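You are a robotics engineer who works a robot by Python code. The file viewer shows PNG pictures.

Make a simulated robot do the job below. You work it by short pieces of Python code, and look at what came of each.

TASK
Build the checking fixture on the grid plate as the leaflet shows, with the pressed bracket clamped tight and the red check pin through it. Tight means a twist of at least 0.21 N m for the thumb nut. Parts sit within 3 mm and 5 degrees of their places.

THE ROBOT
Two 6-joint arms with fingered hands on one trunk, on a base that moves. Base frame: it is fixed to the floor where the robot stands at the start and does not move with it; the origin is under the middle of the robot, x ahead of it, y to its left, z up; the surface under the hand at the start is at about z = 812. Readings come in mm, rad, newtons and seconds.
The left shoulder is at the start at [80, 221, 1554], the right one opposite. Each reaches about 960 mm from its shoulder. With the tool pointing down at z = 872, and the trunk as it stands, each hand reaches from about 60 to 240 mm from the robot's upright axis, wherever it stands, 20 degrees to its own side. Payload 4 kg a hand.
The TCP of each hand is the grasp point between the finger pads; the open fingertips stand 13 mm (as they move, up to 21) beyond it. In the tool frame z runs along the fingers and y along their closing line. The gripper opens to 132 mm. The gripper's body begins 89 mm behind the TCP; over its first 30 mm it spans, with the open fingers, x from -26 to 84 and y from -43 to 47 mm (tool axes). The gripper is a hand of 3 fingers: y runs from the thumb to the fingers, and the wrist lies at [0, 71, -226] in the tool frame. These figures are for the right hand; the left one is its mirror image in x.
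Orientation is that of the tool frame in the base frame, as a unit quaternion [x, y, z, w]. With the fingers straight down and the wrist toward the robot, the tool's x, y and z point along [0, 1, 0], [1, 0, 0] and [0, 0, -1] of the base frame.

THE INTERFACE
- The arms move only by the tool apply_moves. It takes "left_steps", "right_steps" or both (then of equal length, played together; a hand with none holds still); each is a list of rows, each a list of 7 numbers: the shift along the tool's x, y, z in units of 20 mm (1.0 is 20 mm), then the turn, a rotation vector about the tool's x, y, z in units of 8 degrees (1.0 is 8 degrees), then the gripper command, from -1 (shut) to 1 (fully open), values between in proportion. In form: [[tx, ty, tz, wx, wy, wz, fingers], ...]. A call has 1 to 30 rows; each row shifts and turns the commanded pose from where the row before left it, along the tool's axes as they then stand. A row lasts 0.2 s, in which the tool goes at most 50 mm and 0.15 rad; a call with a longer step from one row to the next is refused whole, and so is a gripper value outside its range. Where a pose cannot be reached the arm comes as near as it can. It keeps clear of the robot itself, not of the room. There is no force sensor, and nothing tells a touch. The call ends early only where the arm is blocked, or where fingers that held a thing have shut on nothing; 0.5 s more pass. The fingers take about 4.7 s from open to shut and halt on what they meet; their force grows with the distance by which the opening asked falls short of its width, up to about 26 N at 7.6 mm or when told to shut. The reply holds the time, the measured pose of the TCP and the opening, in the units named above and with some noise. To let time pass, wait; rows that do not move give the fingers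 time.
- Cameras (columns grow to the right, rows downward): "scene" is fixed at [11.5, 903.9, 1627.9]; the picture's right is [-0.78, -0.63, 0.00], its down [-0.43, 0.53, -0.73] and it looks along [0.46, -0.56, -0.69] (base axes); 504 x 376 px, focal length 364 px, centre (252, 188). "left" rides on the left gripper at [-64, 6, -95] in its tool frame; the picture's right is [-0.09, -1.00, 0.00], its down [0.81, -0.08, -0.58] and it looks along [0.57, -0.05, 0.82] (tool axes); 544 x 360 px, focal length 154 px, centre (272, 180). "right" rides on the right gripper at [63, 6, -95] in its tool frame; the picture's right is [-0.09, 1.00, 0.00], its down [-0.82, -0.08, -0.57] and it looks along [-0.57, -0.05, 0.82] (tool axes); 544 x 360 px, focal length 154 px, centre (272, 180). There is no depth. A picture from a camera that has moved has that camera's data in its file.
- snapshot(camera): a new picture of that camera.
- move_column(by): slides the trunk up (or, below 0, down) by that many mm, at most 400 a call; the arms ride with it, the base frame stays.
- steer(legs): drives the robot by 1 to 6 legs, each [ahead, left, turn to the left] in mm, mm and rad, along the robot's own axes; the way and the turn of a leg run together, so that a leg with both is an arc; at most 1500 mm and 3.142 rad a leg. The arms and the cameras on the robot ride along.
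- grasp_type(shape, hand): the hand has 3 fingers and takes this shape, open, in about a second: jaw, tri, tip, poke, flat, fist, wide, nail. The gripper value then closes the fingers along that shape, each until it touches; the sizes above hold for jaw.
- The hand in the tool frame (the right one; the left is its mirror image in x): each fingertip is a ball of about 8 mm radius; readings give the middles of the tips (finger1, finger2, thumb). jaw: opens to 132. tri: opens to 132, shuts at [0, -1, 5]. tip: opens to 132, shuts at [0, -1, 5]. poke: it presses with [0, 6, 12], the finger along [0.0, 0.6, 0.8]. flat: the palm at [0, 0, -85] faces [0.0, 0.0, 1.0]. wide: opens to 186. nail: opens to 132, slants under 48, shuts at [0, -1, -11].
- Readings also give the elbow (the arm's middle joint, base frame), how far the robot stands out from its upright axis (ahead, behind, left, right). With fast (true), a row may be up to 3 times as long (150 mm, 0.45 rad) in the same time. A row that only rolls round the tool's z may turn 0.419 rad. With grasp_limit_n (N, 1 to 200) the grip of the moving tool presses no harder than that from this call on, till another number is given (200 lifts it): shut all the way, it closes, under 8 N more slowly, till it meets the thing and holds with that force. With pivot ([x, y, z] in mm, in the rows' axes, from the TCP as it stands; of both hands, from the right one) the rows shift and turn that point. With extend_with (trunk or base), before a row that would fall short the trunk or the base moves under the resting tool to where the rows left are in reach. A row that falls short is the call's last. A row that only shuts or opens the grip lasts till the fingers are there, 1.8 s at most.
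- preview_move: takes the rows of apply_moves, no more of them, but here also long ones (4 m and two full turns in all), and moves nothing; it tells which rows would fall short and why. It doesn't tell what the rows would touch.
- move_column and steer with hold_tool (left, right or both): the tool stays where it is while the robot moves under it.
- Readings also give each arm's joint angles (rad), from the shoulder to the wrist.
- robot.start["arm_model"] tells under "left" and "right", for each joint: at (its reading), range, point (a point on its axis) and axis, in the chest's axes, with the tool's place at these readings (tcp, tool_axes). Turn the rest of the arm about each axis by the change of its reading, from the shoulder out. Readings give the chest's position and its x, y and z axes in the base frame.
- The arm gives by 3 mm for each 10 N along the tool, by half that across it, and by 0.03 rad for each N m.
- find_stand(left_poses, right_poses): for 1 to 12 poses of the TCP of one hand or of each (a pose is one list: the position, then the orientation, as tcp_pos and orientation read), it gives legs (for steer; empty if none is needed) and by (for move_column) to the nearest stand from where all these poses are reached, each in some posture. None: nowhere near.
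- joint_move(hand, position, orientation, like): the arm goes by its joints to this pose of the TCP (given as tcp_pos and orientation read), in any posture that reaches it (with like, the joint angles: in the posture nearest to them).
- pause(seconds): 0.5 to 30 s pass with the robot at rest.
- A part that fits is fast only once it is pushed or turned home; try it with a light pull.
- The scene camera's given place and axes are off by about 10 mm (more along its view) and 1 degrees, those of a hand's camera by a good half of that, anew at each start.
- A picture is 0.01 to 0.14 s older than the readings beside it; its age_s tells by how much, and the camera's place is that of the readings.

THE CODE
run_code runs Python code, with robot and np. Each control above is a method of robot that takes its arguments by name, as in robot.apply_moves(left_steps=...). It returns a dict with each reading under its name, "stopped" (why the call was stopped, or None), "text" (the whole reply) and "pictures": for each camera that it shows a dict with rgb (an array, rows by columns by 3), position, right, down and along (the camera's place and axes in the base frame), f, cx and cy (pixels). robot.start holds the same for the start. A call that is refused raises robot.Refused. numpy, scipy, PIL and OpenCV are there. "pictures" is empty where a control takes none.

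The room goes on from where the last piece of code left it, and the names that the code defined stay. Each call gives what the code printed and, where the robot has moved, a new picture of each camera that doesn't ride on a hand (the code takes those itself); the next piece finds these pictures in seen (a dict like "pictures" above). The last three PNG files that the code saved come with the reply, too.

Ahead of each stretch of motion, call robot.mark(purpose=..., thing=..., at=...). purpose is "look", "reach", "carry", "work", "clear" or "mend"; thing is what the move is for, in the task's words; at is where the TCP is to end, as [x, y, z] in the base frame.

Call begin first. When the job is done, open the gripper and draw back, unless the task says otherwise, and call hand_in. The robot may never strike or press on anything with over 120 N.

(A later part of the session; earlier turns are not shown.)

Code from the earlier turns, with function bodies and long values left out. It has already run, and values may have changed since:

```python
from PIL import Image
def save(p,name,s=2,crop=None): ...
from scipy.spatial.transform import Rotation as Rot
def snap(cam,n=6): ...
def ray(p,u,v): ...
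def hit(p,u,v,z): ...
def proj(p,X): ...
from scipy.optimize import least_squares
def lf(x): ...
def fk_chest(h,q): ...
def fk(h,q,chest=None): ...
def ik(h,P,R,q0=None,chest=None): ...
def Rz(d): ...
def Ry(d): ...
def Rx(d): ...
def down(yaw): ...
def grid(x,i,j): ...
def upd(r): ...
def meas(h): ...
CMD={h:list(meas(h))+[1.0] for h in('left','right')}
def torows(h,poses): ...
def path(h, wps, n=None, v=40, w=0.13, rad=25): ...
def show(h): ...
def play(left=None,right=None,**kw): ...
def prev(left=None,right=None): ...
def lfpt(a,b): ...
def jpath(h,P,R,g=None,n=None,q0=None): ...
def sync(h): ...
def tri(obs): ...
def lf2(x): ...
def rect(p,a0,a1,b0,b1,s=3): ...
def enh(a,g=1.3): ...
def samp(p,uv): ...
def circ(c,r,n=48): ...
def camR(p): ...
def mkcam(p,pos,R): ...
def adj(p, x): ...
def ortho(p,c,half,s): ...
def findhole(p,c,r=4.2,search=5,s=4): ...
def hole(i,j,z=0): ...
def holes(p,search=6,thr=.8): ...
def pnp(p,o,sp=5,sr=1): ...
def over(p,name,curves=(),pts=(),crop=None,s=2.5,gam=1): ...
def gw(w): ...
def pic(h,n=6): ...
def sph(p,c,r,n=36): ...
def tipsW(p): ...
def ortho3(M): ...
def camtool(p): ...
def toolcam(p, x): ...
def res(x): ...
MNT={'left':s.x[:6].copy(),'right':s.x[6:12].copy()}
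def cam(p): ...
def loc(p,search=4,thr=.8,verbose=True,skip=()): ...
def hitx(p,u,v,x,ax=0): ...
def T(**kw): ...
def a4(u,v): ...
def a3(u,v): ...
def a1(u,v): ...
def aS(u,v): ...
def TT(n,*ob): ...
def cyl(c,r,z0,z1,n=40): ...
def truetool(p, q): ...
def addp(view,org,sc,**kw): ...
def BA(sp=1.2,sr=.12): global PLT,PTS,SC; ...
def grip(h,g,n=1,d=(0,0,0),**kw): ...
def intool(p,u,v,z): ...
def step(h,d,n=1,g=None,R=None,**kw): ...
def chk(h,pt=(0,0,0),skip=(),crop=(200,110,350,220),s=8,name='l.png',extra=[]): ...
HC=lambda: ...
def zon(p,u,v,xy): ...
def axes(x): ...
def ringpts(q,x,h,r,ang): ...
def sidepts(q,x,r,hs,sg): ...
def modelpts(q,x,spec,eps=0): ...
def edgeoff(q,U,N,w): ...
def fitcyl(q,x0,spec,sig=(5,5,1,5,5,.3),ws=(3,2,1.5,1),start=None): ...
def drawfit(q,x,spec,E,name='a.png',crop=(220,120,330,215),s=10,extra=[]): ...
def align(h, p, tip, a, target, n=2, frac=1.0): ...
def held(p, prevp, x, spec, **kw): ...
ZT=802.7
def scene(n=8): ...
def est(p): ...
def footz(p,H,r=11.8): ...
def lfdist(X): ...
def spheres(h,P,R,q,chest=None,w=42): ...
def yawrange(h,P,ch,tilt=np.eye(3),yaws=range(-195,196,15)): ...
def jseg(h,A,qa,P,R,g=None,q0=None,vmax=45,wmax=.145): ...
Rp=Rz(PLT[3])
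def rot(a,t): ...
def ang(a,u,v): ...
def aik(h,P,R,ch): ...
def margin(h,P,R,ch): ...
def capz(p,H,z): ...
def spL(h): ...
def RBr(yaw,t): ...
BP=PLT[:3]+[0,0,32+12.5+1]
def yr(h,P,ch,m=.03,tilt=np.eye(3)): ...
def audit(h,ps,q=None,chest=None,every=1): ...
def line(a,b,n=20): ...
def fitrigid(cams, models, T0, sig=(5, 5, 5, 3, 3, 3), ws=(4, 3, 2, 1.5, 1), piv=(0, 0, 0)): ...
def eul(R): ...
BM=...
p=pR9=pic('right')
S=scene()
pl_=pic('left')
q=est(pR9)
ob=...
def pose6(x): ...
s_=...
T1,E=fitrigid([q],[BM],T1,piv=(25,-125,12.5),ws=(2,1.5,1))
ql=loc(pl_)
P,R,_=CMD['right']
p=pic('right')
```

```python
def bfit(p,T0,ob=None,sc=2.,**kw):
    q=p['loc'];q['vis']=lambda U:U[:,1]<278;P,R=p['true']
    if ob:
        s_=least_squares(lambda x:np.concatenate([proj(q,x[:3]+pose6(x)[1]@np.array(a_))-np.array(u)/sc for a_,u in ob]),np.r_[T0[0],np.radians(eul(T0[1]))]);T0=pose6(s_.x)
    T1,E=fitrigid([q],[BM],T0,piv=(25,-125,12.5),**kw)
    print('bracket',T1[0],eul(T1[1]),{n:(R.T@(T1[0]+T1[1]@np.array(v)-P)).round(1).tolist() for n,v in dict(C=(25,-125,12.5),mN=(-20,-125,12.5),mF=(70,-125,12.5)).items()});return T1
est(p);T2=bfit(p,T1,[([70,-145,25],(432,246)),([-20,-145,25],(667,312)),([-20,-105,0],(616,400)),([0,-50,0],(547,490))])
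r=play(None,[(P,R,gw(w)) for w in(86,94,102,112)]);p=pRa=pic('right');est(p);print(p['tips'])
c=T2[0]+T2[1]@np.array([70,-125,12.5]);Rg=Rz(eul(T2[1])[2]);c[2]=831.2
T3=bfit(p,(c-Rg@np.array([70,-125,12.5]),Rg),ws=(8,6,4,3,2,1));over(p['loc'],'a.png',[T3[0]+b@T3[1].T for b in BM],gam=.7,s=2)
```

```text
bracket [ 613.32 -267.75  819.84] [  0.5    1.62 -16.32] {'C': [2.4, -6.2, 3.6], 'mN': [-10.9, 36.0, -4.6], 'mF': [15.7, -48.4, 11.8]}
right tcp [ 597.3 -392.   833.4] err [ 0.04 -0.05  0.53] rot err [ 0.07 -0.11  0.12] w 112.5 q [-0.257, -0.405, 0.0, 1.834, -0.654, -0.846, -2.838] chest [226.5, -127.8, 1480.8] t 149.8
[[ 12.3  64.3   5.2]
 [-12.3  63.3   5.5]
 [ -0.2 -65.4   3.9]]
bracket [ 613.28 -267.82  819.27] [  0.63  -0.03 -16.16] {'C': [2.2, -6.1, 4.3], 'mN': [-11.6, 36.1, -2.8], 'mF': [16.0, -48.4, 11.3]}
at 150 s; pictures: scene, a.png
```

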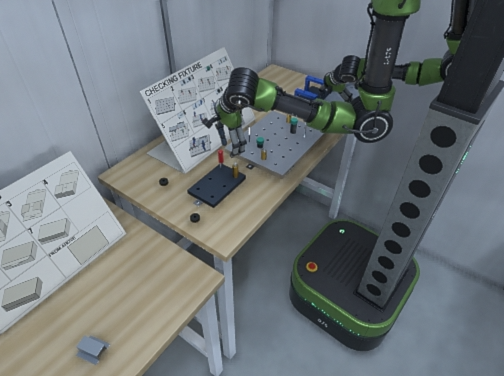

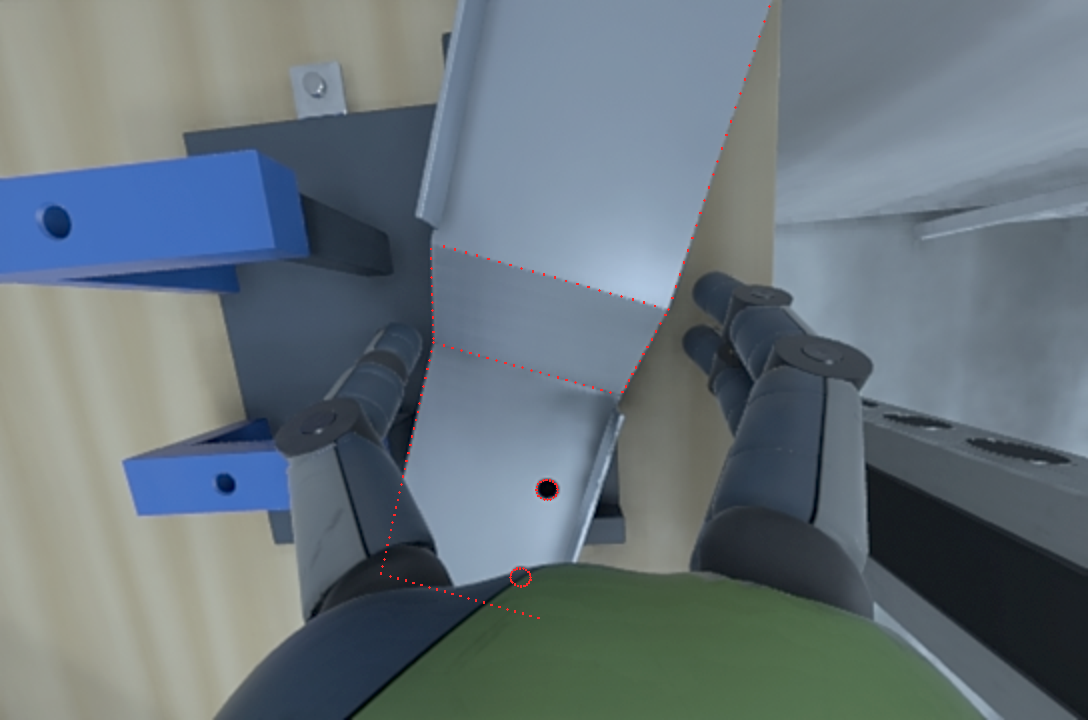

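```python
tcr=toolcam(pRa,MNT['right']);print('dip',hitx(tcr,733/2,296/2,22),'pip',hitx(tcr,808/2,352/2,24),'tdip',hitx(tcr,414/2,362/2,7),'tpip',hitx(tcr,328/2,422/2,12))
RB2=Rz(-16.2)@Rx(-31)@down(180)@Rx(-4);Cb=T3[0]+T3[1]@np.array([25,-125,12.5]);print(Cb,RB2[:,1])
off=CMD['right'][0]-pRa['true'][0];G=Cb-RB2@np.array([-1,0,-7])+off
pr=path('right',[(G+RB2@np.array([0,0,-9]),RB2,gw(110),10),(G,None,gw(100),5)],w=.1);audit('right',pr);prev(None,pr)
for P,R,g in pr: print([((P+R@t-T3[0])@T3[1]).round(0).tolist() for t in pRa['tips']])
```

```text
dip [ 22.    55.34 -21.2 ] pip [ 24.    53.88 -54.32] tdip [  7.   -47.59 -21.49] tpip [ 12.   -56.82 -53.33]
[ 602.48 -394.97  830.37] [-0.95  0.31  0.06]
0 [ 599. -393.  833.] tilt 27 [-0.28 -0.35  1.79 -0.71 -0.95 -2.75] e 0.0 leaf 289 zmin 814 ymin -451
1 [ 600. -394.  833.] tilt 28 [-0.29 -0.31  1.75 -0.74 -1.04 -2.68] e 0.0 leaf 283 zmin 815 ymin -447
2 [ 602. -394.  832.] tilt 29 [-0.3  -0.26  1.71 -0.77 -1.13 -2.61] e 0.0 leaf 278 zmin 816 ymin -443
3 [ 604. -395.  832.] tilt 31 [-0.3  -0.21  1.67 -0.79 -1.21 -2.56] e 0.0 leaf 273 zmin 816 ymin -438
4 [ 603. -397.  829.] tilt 31 [-0.29 -0.21  1.65 -0.8  -1.21 -2.55] e 0.0 leaf 274 zmin 812 ymin -437
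5 [ 602. -400.  825.] tilt 31 [-0.29 -0.21  1.64 -0.8  -1.2  -2.54] e 0.0 leaf 274 zmin 808 ymin -437
every row is in reach
right fingertips at the last pose, as now bent (base frame): [[538.0, -392.0, 830.0], [544.0, -372.0, 818.0], [663.0, -422.0, 817.0]]
[[-38.0, -153.0, 17.0], [-43.0, -132.0, 5.0], [85.0, -109.0, 10.0]]
[[-39.0, -148.0, 18.0], [-41.0, -127.0, 6.0], [87.0, -115.0, 9.0]]
[[-39.0, -142.0, 19.0], [-40.0, -121.0, 7.0], [90.0, -122.0, 8.0]]
[[-38.0, -136.0, 20.0], [-37.0, -116.0, 7.0], [91.0, -128.0, 7.0]]
[[-38.0, -138.0, 17.0], [-37.0, -117.0, 3.0], [91.0, -131.0, 4.0]]
[[-39.0, -140.0, 13.0], [-38.0, -120.0, -1.0], [91.0, -134.0, -0.0]]
at 150 s; pictures: scene
```

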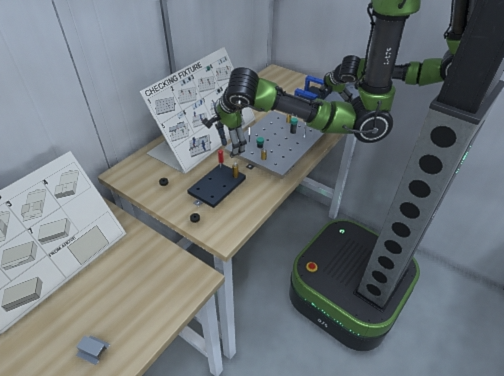

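```python
robot.mark(purpose='mend',thing='grip the pressed bracket anew',at=list(map(float,G)))
r=play(None,pr);p=pic('right');est(p);T4=bfit(p,T3)
P,R,_=CMD['right'];r=play(None,[(P,R,gw(w)) for w in(92,88,84)],grasp_limit_n=8);p=pRb=pic('right');est(p);print(p['tips']);T4=bfit(p,T4)
over(p['loc'],'a.png',[T4[0]+b@T4[1].T for b in BM],crop=(150,70,420,290),s=5,gam=.7)
```

```text
right tcp [ 602.7 -398.2  825. ] err [0.78 1.35 0.42] rot err [ 0.18 -0.02 -0.18] w 99.1 q [-0.283, -0.222, 0.0, 1.658, -0.794, -1.194, -2.546] chest [226.9, -127.7, 1480.8] t 151.6
bracket [ 614.24 -267.34  819.57] [  0.45  -0.43 -16.08] {'C': [-0.8, 0.3, -7.4], 'mN': [-0.8, 45.2, -3.9], 'mF': [-0.8, -44.5, -11.0]}
right tcp [ 602.5 -398.4  824.8] err [0.58 1.15 0.22] rot err [ 0.18 -0.02 -0.18] w 85.2 q [-0.281, -0.223, 0.0, 1.658, -0.794, -1.194, -2.546] chest [226.9, -127.8, 1480.8] t 152.7
[[ 12.7  51.1   5.2]
 [-11.8  50.9   5.1]
 [  0.  -51.8   3.8]]
bracket [ 614.26 -267.27  819.68] [  0.49  -0.6  -16.08] {'C': [-1.0, 0.2, -7.8], 'mN': [-1.1, 45.1, -4.1], 'mF': [-0.8, -44.6, -11.4]}
at 153 s; pictures: scene, a.png
```

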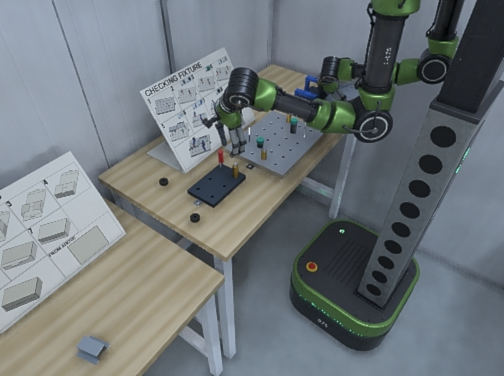

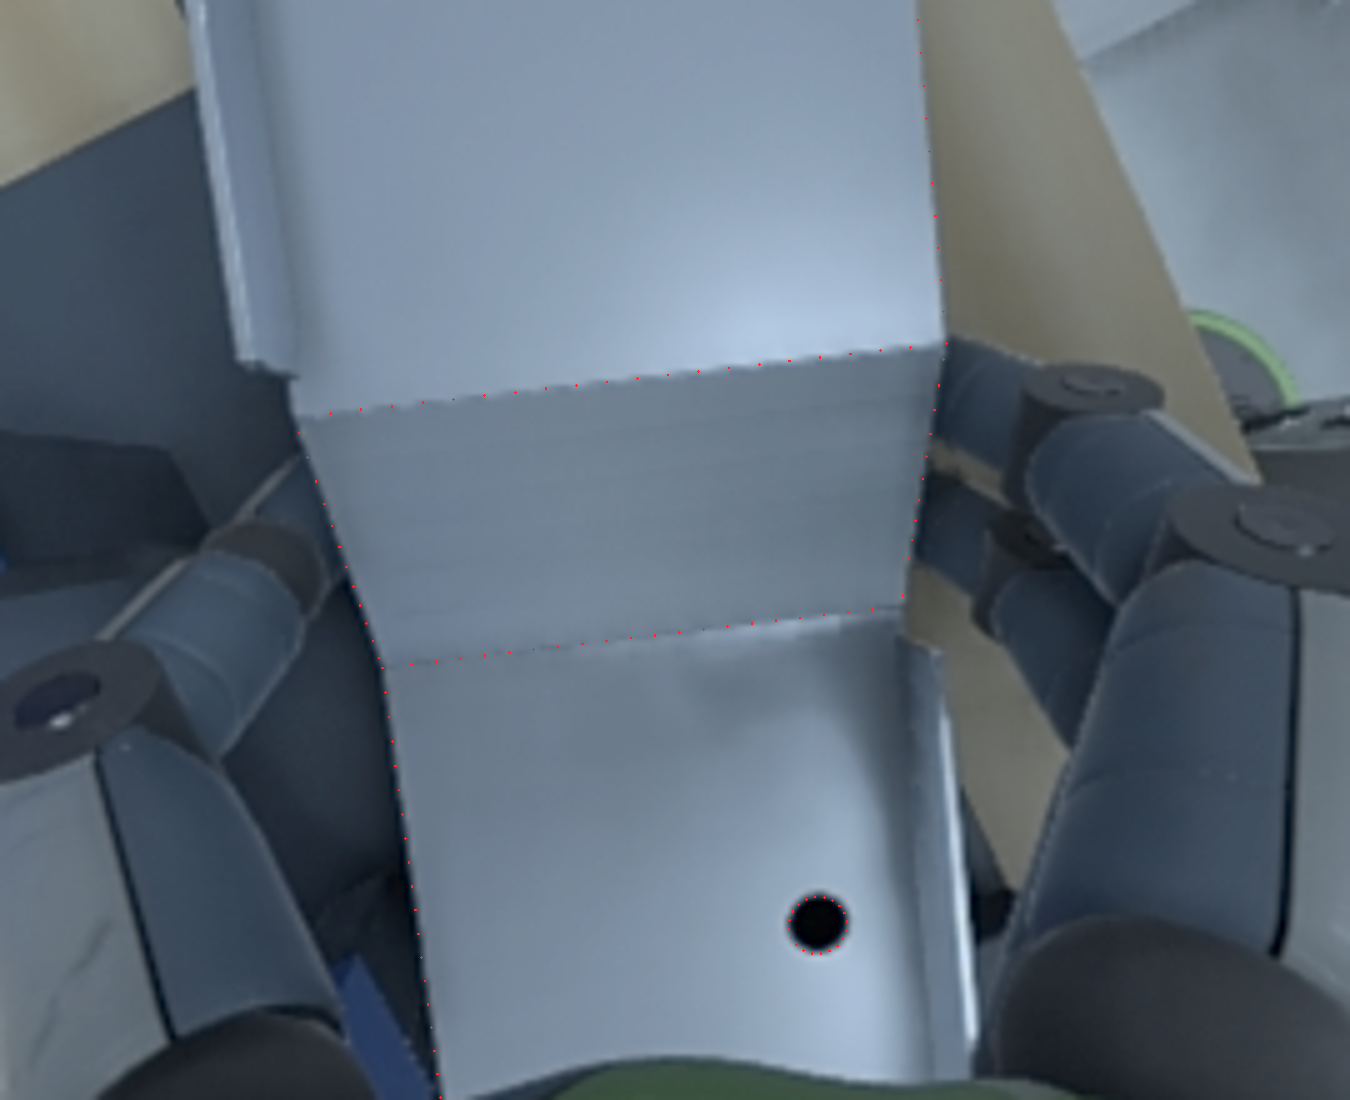

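```python
r=play(None,[(P,R,gw(80))]*2,grasp_limit_n=12);p=pRb=pic('right');est(p);print(p['tips']);T4=bfit(p,T4)
over(p['loc'],'a.png',[T4[0]+b@T4[1].T for b in BM],crop=(150,70,420,290),s=5,gam=.7)
```

```text
right tcp [ 601.4 -400.   824.7] err [-0.52 -0.45  0.12] rot err [ 0.19  0.02 -0.02] w 72.2 q [-0.281, -0.223, 0.0, 1.658, -0.796, -1.19, -2.546] chest [226.8, -127.8, 1480.8] t 154.1
[[ 11.9  44.    4.9]
 [-11.8  44.5   4.4]
 [ -0.6 -46.8   3.4]]
bracket [ 617.94 -263.04  826.9 ] [  3.02   4.54 -18.46] {'C': [-3.8, 2.0, -11.3], 'mN': [-3.3, 47.0, -12.4], 'mF': [-4.3, -43.0, -10.2]}
at 154 s; pictures: scene, a.png
```

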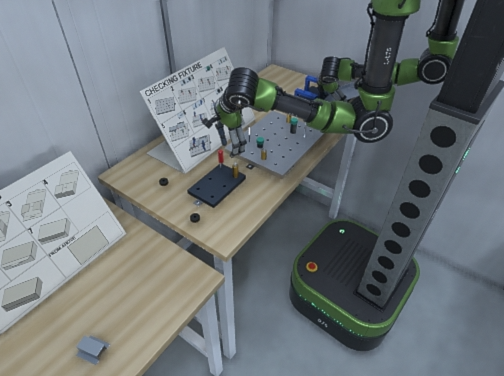

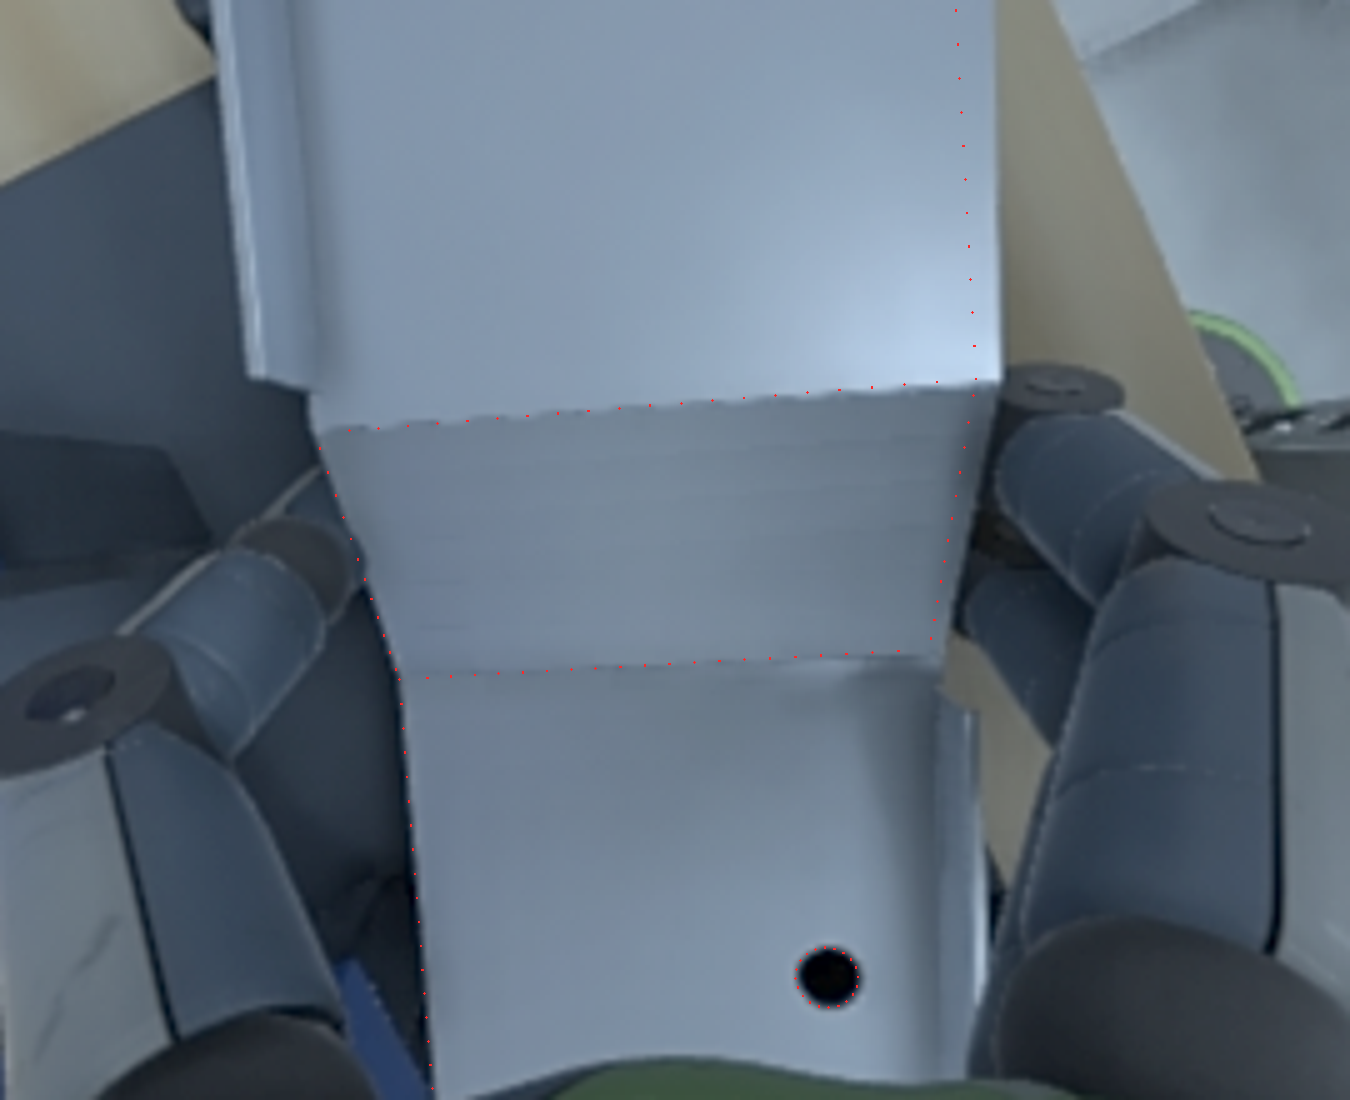

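```python
def crop2(ob,org,s): return [(a_,np.array(org)+np.array(u)/s) for a_,u in ob]
T4=bfit(p,T4,crop2([([70,-145,25],(320,432)),([-20,-145,25],(1001,382)),([70,-105,0],(399,680)),([-20,-105,0],(945,658)),([0,-50,0],(830,977))],(150,70),5),sc=1,ws=(2,1.5,1))
def carryT(T,p0,p1):
    P0,R0_=p0['true'];P1,R1_=p1['true'];M=R1_@R0_.T;return P1+M@(T[0]-P0),M@T[1]
robot.mark(purpose='carry',thing='the pressed bracket',at=list(map(float,BP)))
r=step('right',[-2,0,7],3);p=pRc=pic('right');est(p);print(p['tips']);T5=bfit(p,carryT(T4,pRb,p),ws=(8,6,4,3,2,1))
over(p['loc'],'a.png',[T5[0]+b@T5[1].T for b in BM],crop=(150,70,420,290),s=5,gam=.7)
pl_=pic('left');over(loc(pl_),'b.png',[T5[0]+b@T5[1].T for b in BM],crop=(260,250,370,325),s=9,gam=.8)
```

```text
bracket [ 618.45 -263.38  825.28] [  0.72   5.41 -19.24] {'C': [-1.9, 3.0, -14.2], 'mN': [-1.8, 47.9, -15.9], 'mF': [-2.1, -42.0, -12.4]}
right tcp [ 598.  -400.1  830.1] err [-1.92 -0.55 -1.48] rot err [ 0.13  0.11 -0.04] w 73.2 q [-0.283, -0.236, 0.0, 1.688, -0.791, -1.206, -2.559] chest [226.9, -127.8, 1480.8] t 155.1
[[ 11.6  44.5   4.7]
 [-11.8  44.5   4.4]
 [ -0.6 -46.8   3.4]]
bracket [ 617.36 -264.04  828.62] [ -0.38   5.59 -19.92] {'C': [-2.1, 2.8, -13.9], 'mN': [-2.5, 47.7, -15.8], 'mF': [-1.8, -42.2, -12.0]}
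loc 10 shift [-0.4  -1.59  0.83] rot [-0.05  0.01  0.02] rms 0.139
at 155 s; pictures: scene, a.png, b.png
```

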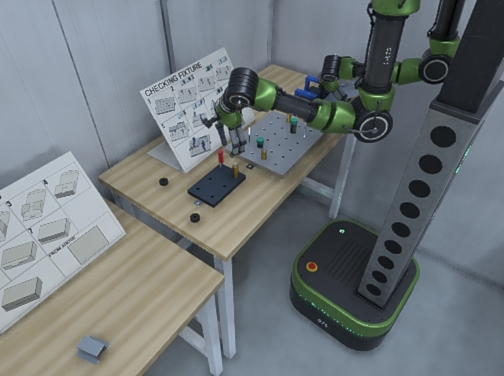

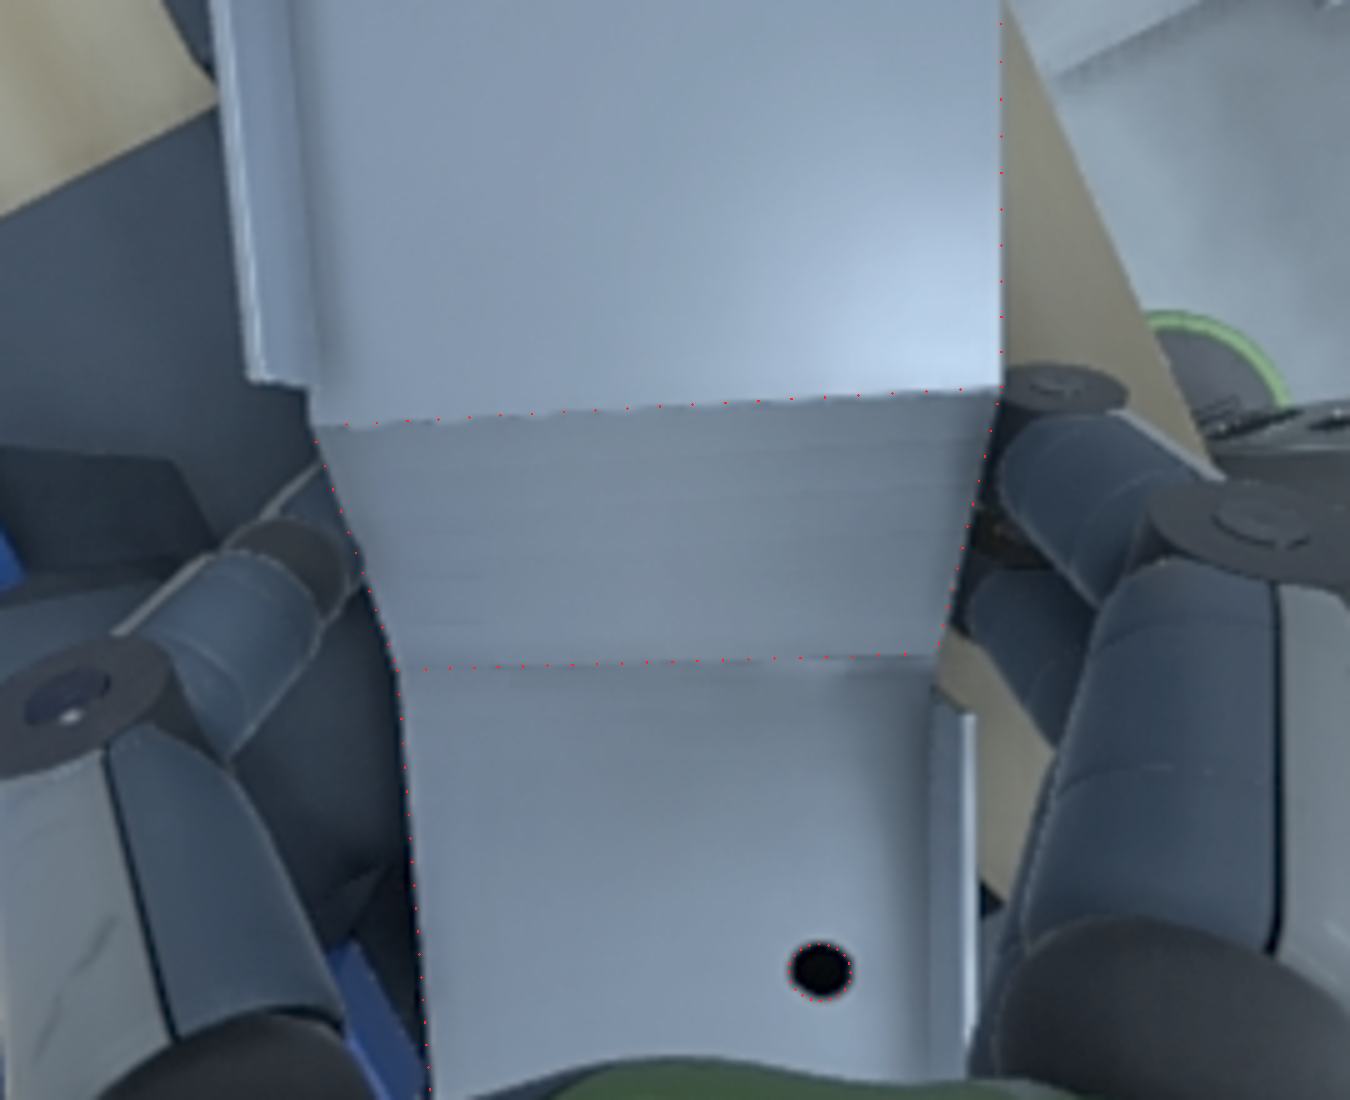

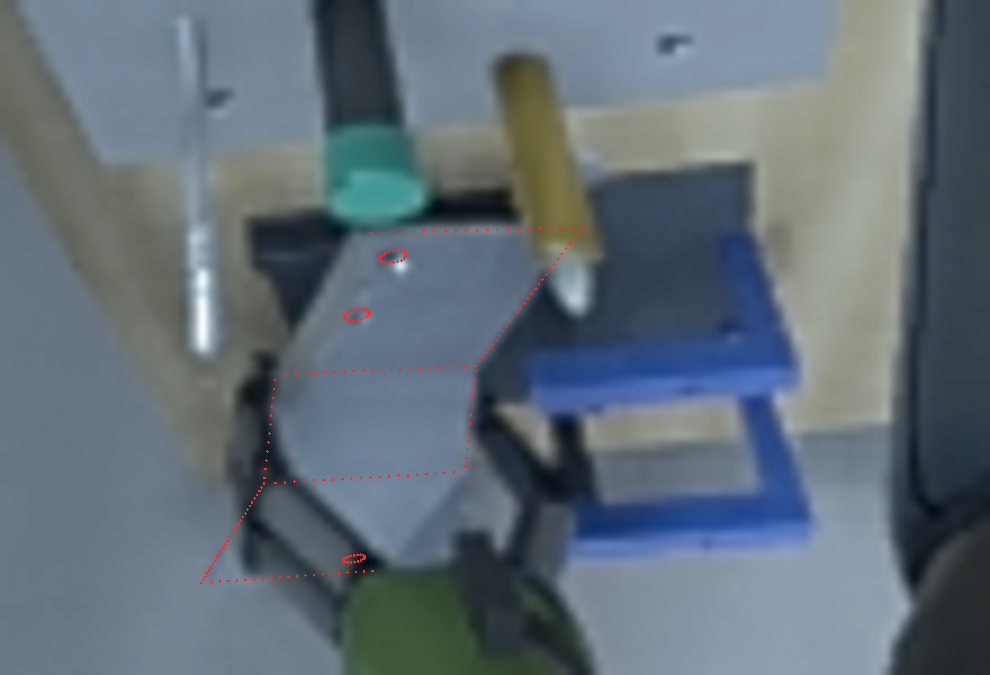

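```python
CB=np.array([25,-125,12.5])
def cmdfor(h,p,T,Tdes):
    P,R=p['true'];M=Tdes[1]@T[1].T;Pn=Tdes[0]+M@(P-T[0]);return p['cmd'][0]+Pn-P,ortho3(M@p['cmd'][1])
def Bat(c,R): return np.array(c,float)-R@CB,R
c5=T5[0]+T5[1]@CB;print(c5)
w1=cmdfor('right',pRc,T5,Bat(c5+[-8,0,6],Rz(-6)));w2=cmdfor('right',pRc,T5,Bat(c5+[-10,3,40],Rz(-2)))
pr=path('right',[(*w1,None,5),(*w2,None,10)],w=.06);audit('right',pr,every=3);prev(None,pr)
r=play(None,pr);p=pRd=pic('right');est(p);print(p['tips']);T6=bfit(p,carryT(T5,pRc,p),ws=(8,6,4,3,2,1))
over(p['loc'],'a.png',[T6[0]+b@T6[1].T for b in BM],gam=.7)
```

```text
[ 599.48 -390.21  841.6 ]
0 [ 599. -399.  833.] tilt 30 [-0.3  -0.25  1.7  -0.8  -1.16 -2.57] e 0.0 leaf 281 zmin 815 ymin -442
3 [ 596. -399.  837.] tilt 29 [-0.31 -0.35  1.78 -0.81 -1.   -2.62] e 0.0 leaf 294 zmin 816 ymin -453
6 [ 594. -397.  862.] tilt 29 [-0.31 -0.4   1.89 -0.77 -0.98 -2.73] e 0.0 leaf 306 zmin 840 ymin -459
7 [ 594. -396.  872.] tilt 29 [-0.31 -0.41  1.92 -0.75 -0.99 -2.76] e 0.0 leaf 310 zmin 850 ymin -460
every row is in reach
right fingertips at the last pose, as now bent (base frame): [[549.0, -409.0, 872.0], [549.0, -388.0, 860.0], [640.0, -399.0, 870.0]]
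right tcp [ 594.4 -397.3  872.1] err [ 0.58 -1.16  0.46] rot err [-0.1   0.09 -0.01] w 73.2 q [-0.304, -0.419, 0.0, 1.934, -0.745, -0.979, -2.766] chest [226.5, -127.9, 1480.8] t 157.8
[[ 11.6  44.5   4.7]
 [-11.8  44.5   4.4]
 [ -0.6 -46.8   3.4]]
bracket [ 569.8  -262.53  871.69] [ 0.22  1.05 -1.83] {'C': [-2.0, 2.6, -14.0], 'mN': [-1.9, 47.5, -16.8], 'mF': [-2.1, -42.3, -11.3]}
at 158 s; pictures: scene, a.png
```

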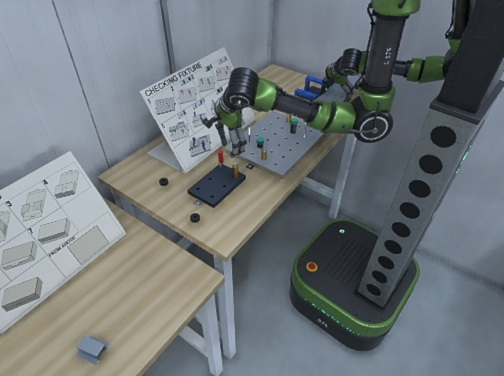

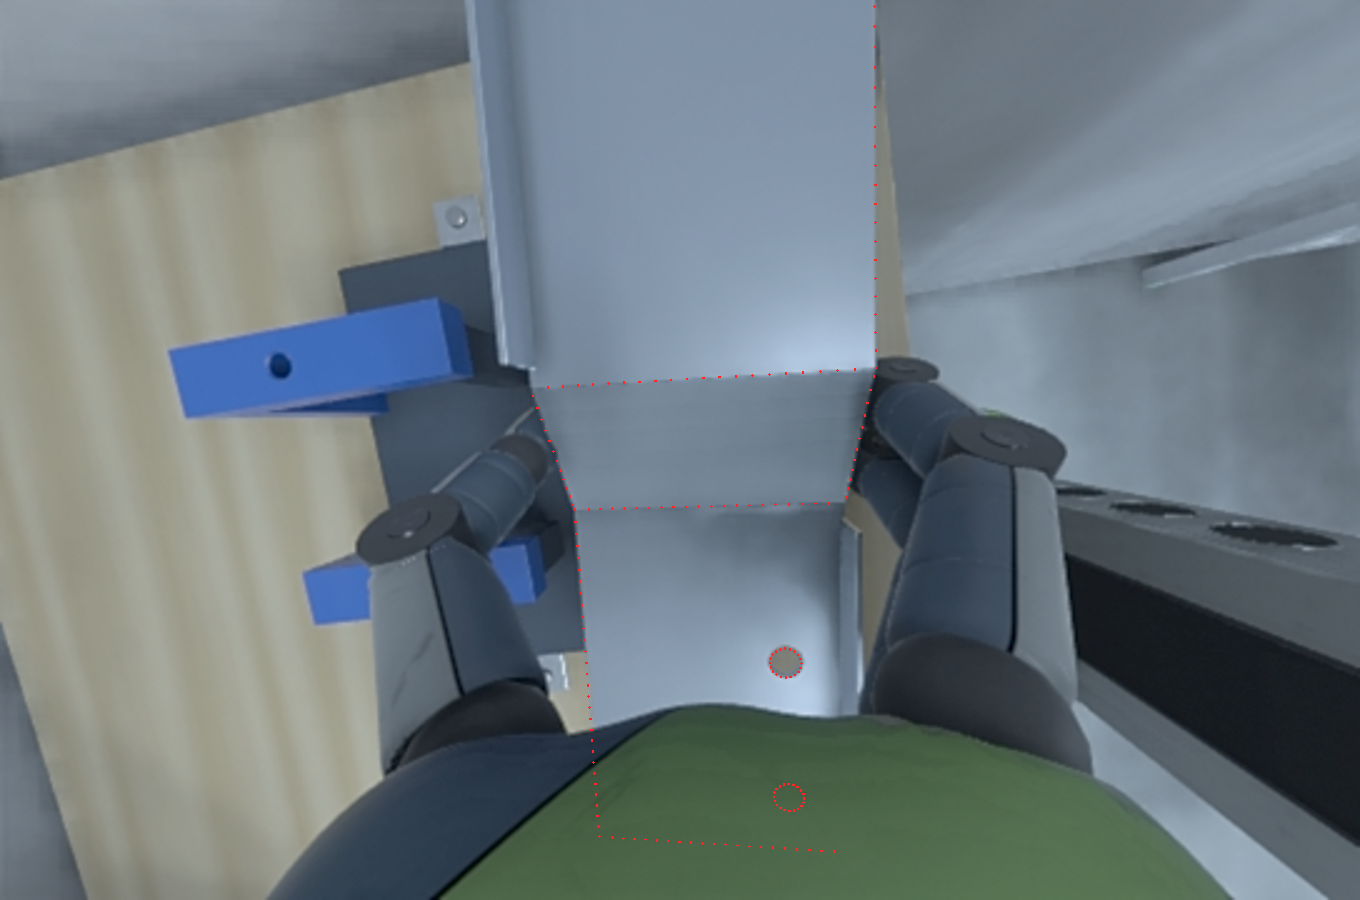

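```python
BP=hole(1,5,34)+Rp@CB;print(BP)
c6=T6[0]+T6[1]@CB
W_=lambda c,R:cmdfor('right',pRd,T6,Bat(c,R))
pr=path('right',[(*W_(c6+[0,10,35],Rz(-2)),None,16),(*W_([c6[0]+5,c6[1]+50,952],Rz(-1)),None,24),(*W_([BP[0]-3,BP[1]-45,950],Rp),None,32),(*W_(BP+[0,0,55],Rp),None,22),(*W_(BP+[0,0,24],Rp),None,12)]);audit('right',pr,every=3);prev(None,pr)
```

```text
[632.14 -21.46 867.68]
0 [ 594. -392.  886.] tilt 30 [-0.33 -0.41  1.97 -0.75 -1.03 -2.77] e 0.0 leaf 314 zmin 864 ymin -463
3 [ 598. -359.  930.] tilt 30 [-0.46 -0.38  2.07 -0.76 -1.2  -2.77] e 0.0 leaf 300 zmin 908 ymin -472
6 [ 608. -277.  940.] tilt 30 [-0.7  -0.25  1.99 -0.82 -1.39 -2.66] e 0.0 leaf 241 zmin 918 ymin -461
9 [ 619. -187.  939.] tilt 30 [-0.88 -0.07  1.82 -0.86 -1.5  -2.57] e 0.0 leaf 187 zmin 917 ymin -416
12 [630. -97. 939.] tilt 30 [-0.99  0.14  1.59 -0.88 -1.55 -2.49] e 0.0 leaf 158 zmin 916 ymin -352
15 [636. -34. 914.] tilt 30 [-1.06  0.29  1.31 -0.89 -1.51 -2.36] e 0.0 leaf 136 zmin 892 ymin -301
18 [636. -29. 880.] tilt 30 [-1.06  0.32  1.17 -0.9  -1.45 -2.27] e 0.0 leaf 118 zmin 858 ymin -292
every row is in reach
right fingertips at the last pose, as now bent (base frame): [[592.0, -47.0, 880.0], [591.0, -26.0, 868.0], [682.0, -27.0, 880.0]]
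at 158 s; pictures: scene
```

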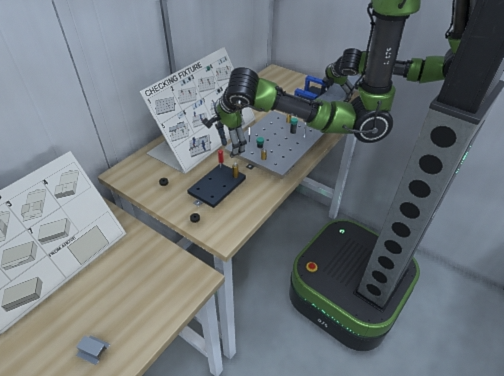

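```python
r=play(None,pr);p=pRe=pic('right');q=loc(p);p['loc']=q;p['true']=truetool(p,q);print(p['tips'],p.get('holes',{}).keys());T7=bfit(p,carryT(T6,pRd,p),ws=(8,6,4,3,2,1))
over(q,'a.png',[T7[0]+b@T7[1].T for b in BM]+HC(),gam=.7)
pl_=pic('left');ql=loc(pl_);over(ql,'b.png',[T7[0]+b@T7[1].T for b in BM],crop=(225,160,375,310),s=7,gam=.8)
```

```text
right tcp [637.2 -27.6 878.4] err [ 1.18  1.37 -1.72] rot err [-0.07 -0.03 -0.07] w 73.2 q [-1.065, 0.307, 0.0, 1.189, -0.899, -1.454, -2.269] chest [229.1, -126.9, 1480.8] t 162.4
loc 2 shift [-0.32 -0.47  0.75] rot [-0.01  0.    0.01] rms 0.06
[[ 11.6  44.5   4.7]
 [-11.8  44.5   4.4]
 [ -0.6 -46.8   3.4]] dict_keys([(3, 3), (3, 5)])
bracket [598.47 103.55 875.77] [-0.73 -1.22  3.93] {'C': [-2.4, 2.9, -13.5], 'mN': [-2.6, 47.9, -15.3], 'mF': [-2.2, -42.0, -11.6]}
loc 8 shift [-0.49 -2.18  0.04] rot [-0.05 -0.01 -0.02] rms 0.096
at 162 s; pictures: scene, a.png, b.png
```

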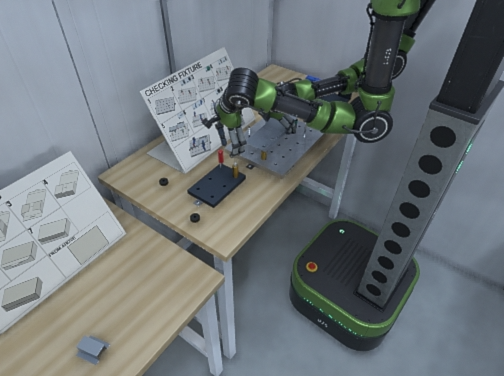

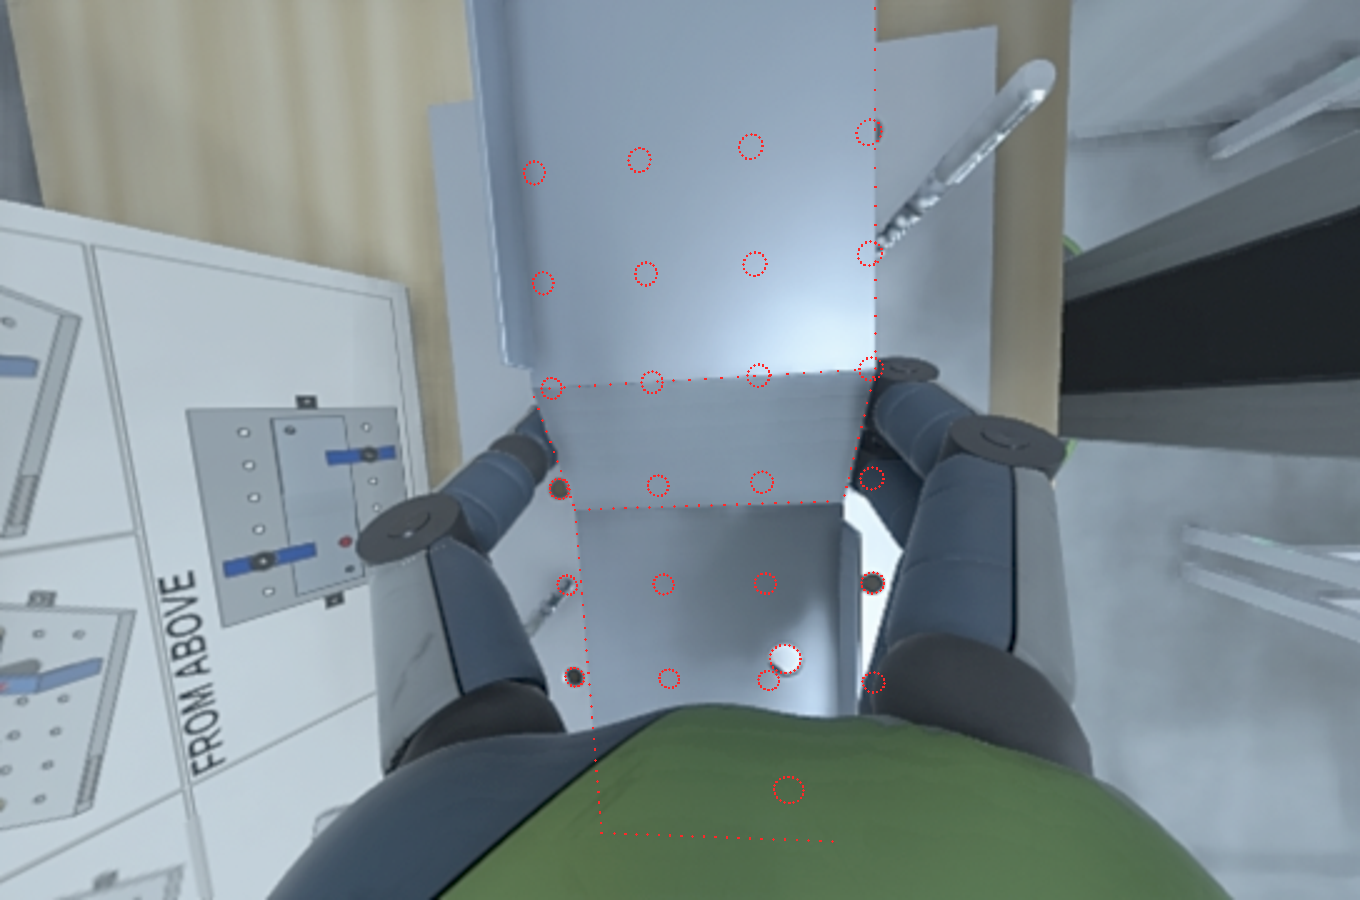

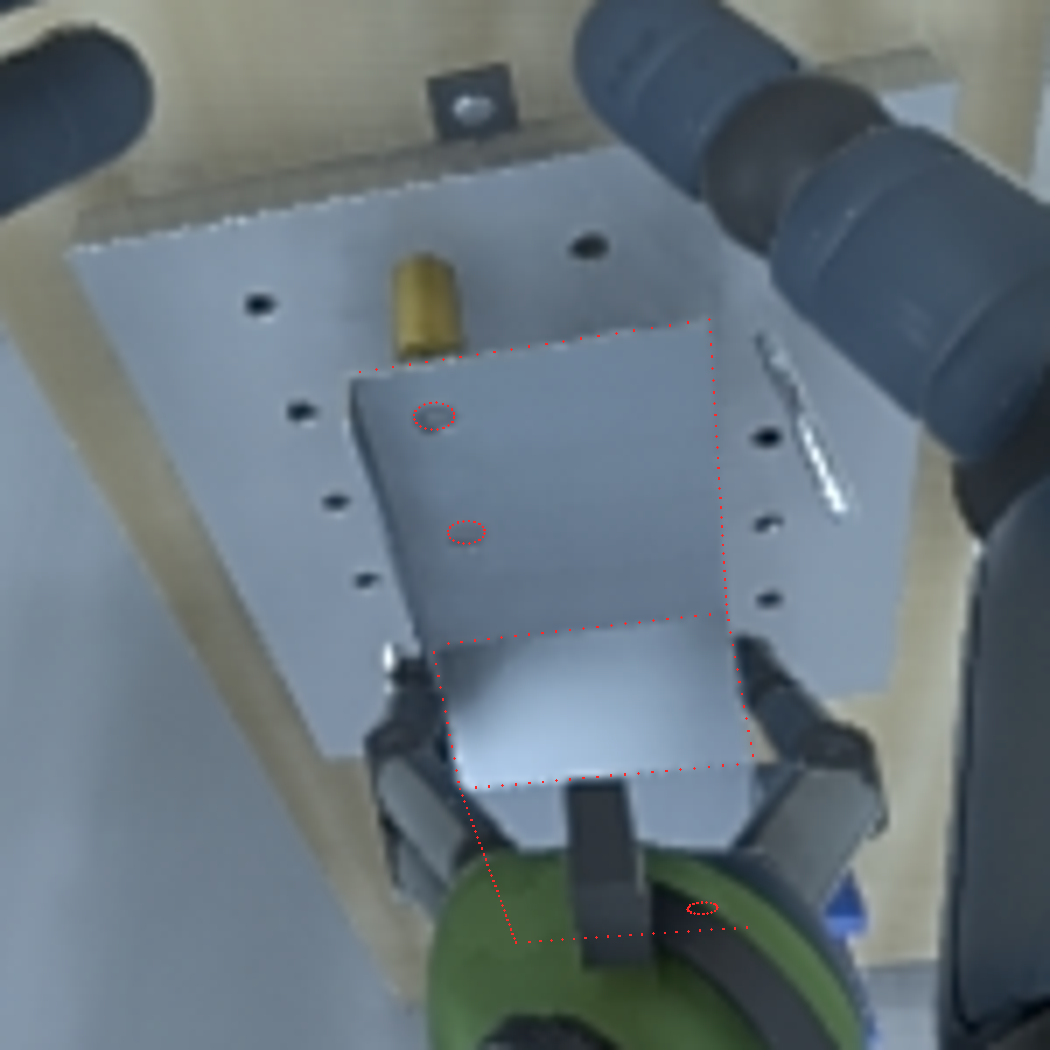

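```python
print(BP, CB)
p=pic('right');est(p);pRf=p
print(p['true'],pRe['true'])
Tn=carryT(T7,pRe,p);print(Tn[0])
Image.fromarray(p['rgb'].astype(np.uint8)).resize((1088,720),Image.BICUBIC).save('r.png')
pl=pic('left');Image.fromarray(pl['rgb'].astype(np.uint8)).resize((1088,720),Image.BICUBIC).save('l.png')
```

```text
[632.14 -21.46 867.68] [  25.  -125.    12.5]
(array([636.76, -27.45, 878.92]), array([[ 0.05, -0.99,  0.09],
       [-0.86, -0.09, -0.49],
       [ 0.5 , -0.05, -0.86]])) (array([635.99, -27.75, 880.19]), array([[ 0.05, -0.99,  0.09],
       [-0.86, -0.09, -0.49],
       [ 0.5 , -0.05, -0.86]]))
[599.21 103.83 874.47]
at 162 s; pictures: r.png, l.png
```

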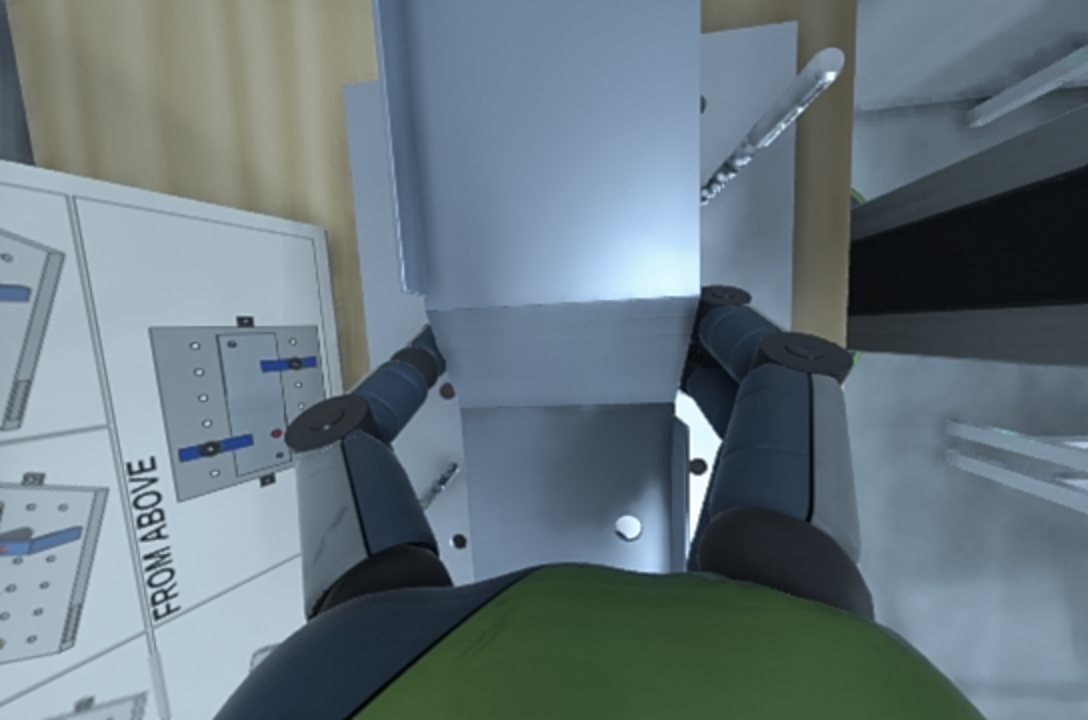

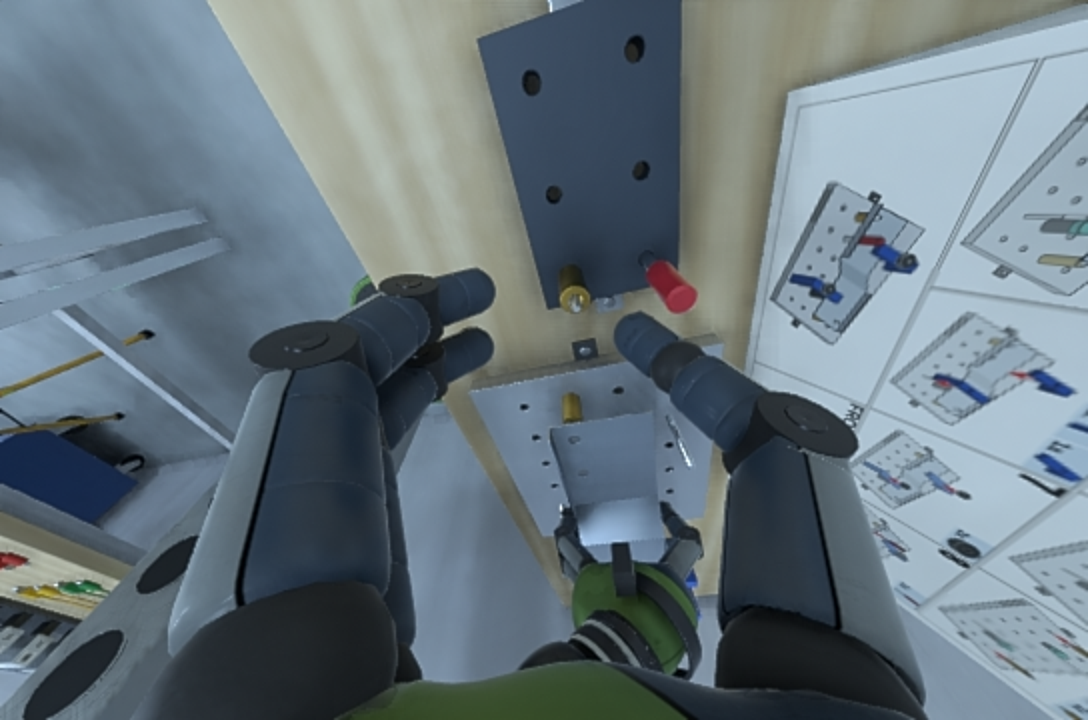

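```python
P,R=cmdfor('right',pRe,T7,(hole(1,5,34+16),Rp));P2,R2=cmdfor('right',pRe,T7,(hole(1,5,34+10),Rp))
Pf,_=cmdfor('right',pRe,T7,(hole(1,5,34),Rp))
robot.mark(purpose='carry',thing='pressed bracket',at=[float(v) for v in Pf])
g=CMD['right'][2]
play(right=[(P,R,g),((P+P2)/2,R,g),(P2,R2,g)])
p=pic('right');q=loc(p);p['loc']=q;p['true']=truetool(p,q);print(p.get('holes'),p['true'][0]-CMD['right'][0]);pRg=p
T8=bfit(p,carryT(T7,pRe,p),ws=(2,1.5,1))
over(p['loc'],'r.png',[T8[0]+c@T8[1].T for c in BM]+HC(),s=2,gam=.7)
pl=pic('left');ql=loc(pl);over(ql,'l.png',[T8[0]+c@T8[1].T for c in BM]*0,crop=(240,170,370,300),s=8,gam=.7)
S=scene();over(S,'s.png',[],crop=(200,60,380,200),s=6,gam=.8);print(proj(S,hole(1,5,34)),proj(S,hole(2,0,59)))
```

```text
right tcp [636.5 -30.9 867. ] err [ 0.25  0.13 -0.14] rot err [-0.22  0.01 -0.03] w 73.2 q [-1.052, 0.307, 0.0, 1.161, -0.876, -1.426, -2.257] chest [229.3, -126.6, 1480.8] t 163.4
no holes
None [1.18 1.07 0.27]
bracket [600.07 101.54 866.23] [0.31 0.39 3.84] {'C': [-2.4, 2.8, -13.5], 'mN': [-2.6, 47.8, -15.6], 'mF': [-2.3, -42.1, -11.3]}
loc 7 shift [-0.56 -2.    0.23] rot [-0.06  0.   -0.03] rms 0.118
[263.99 150.88] [289.86 108.98]
at 163 s; pictures: scene, r.png, l.png, s.png
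```

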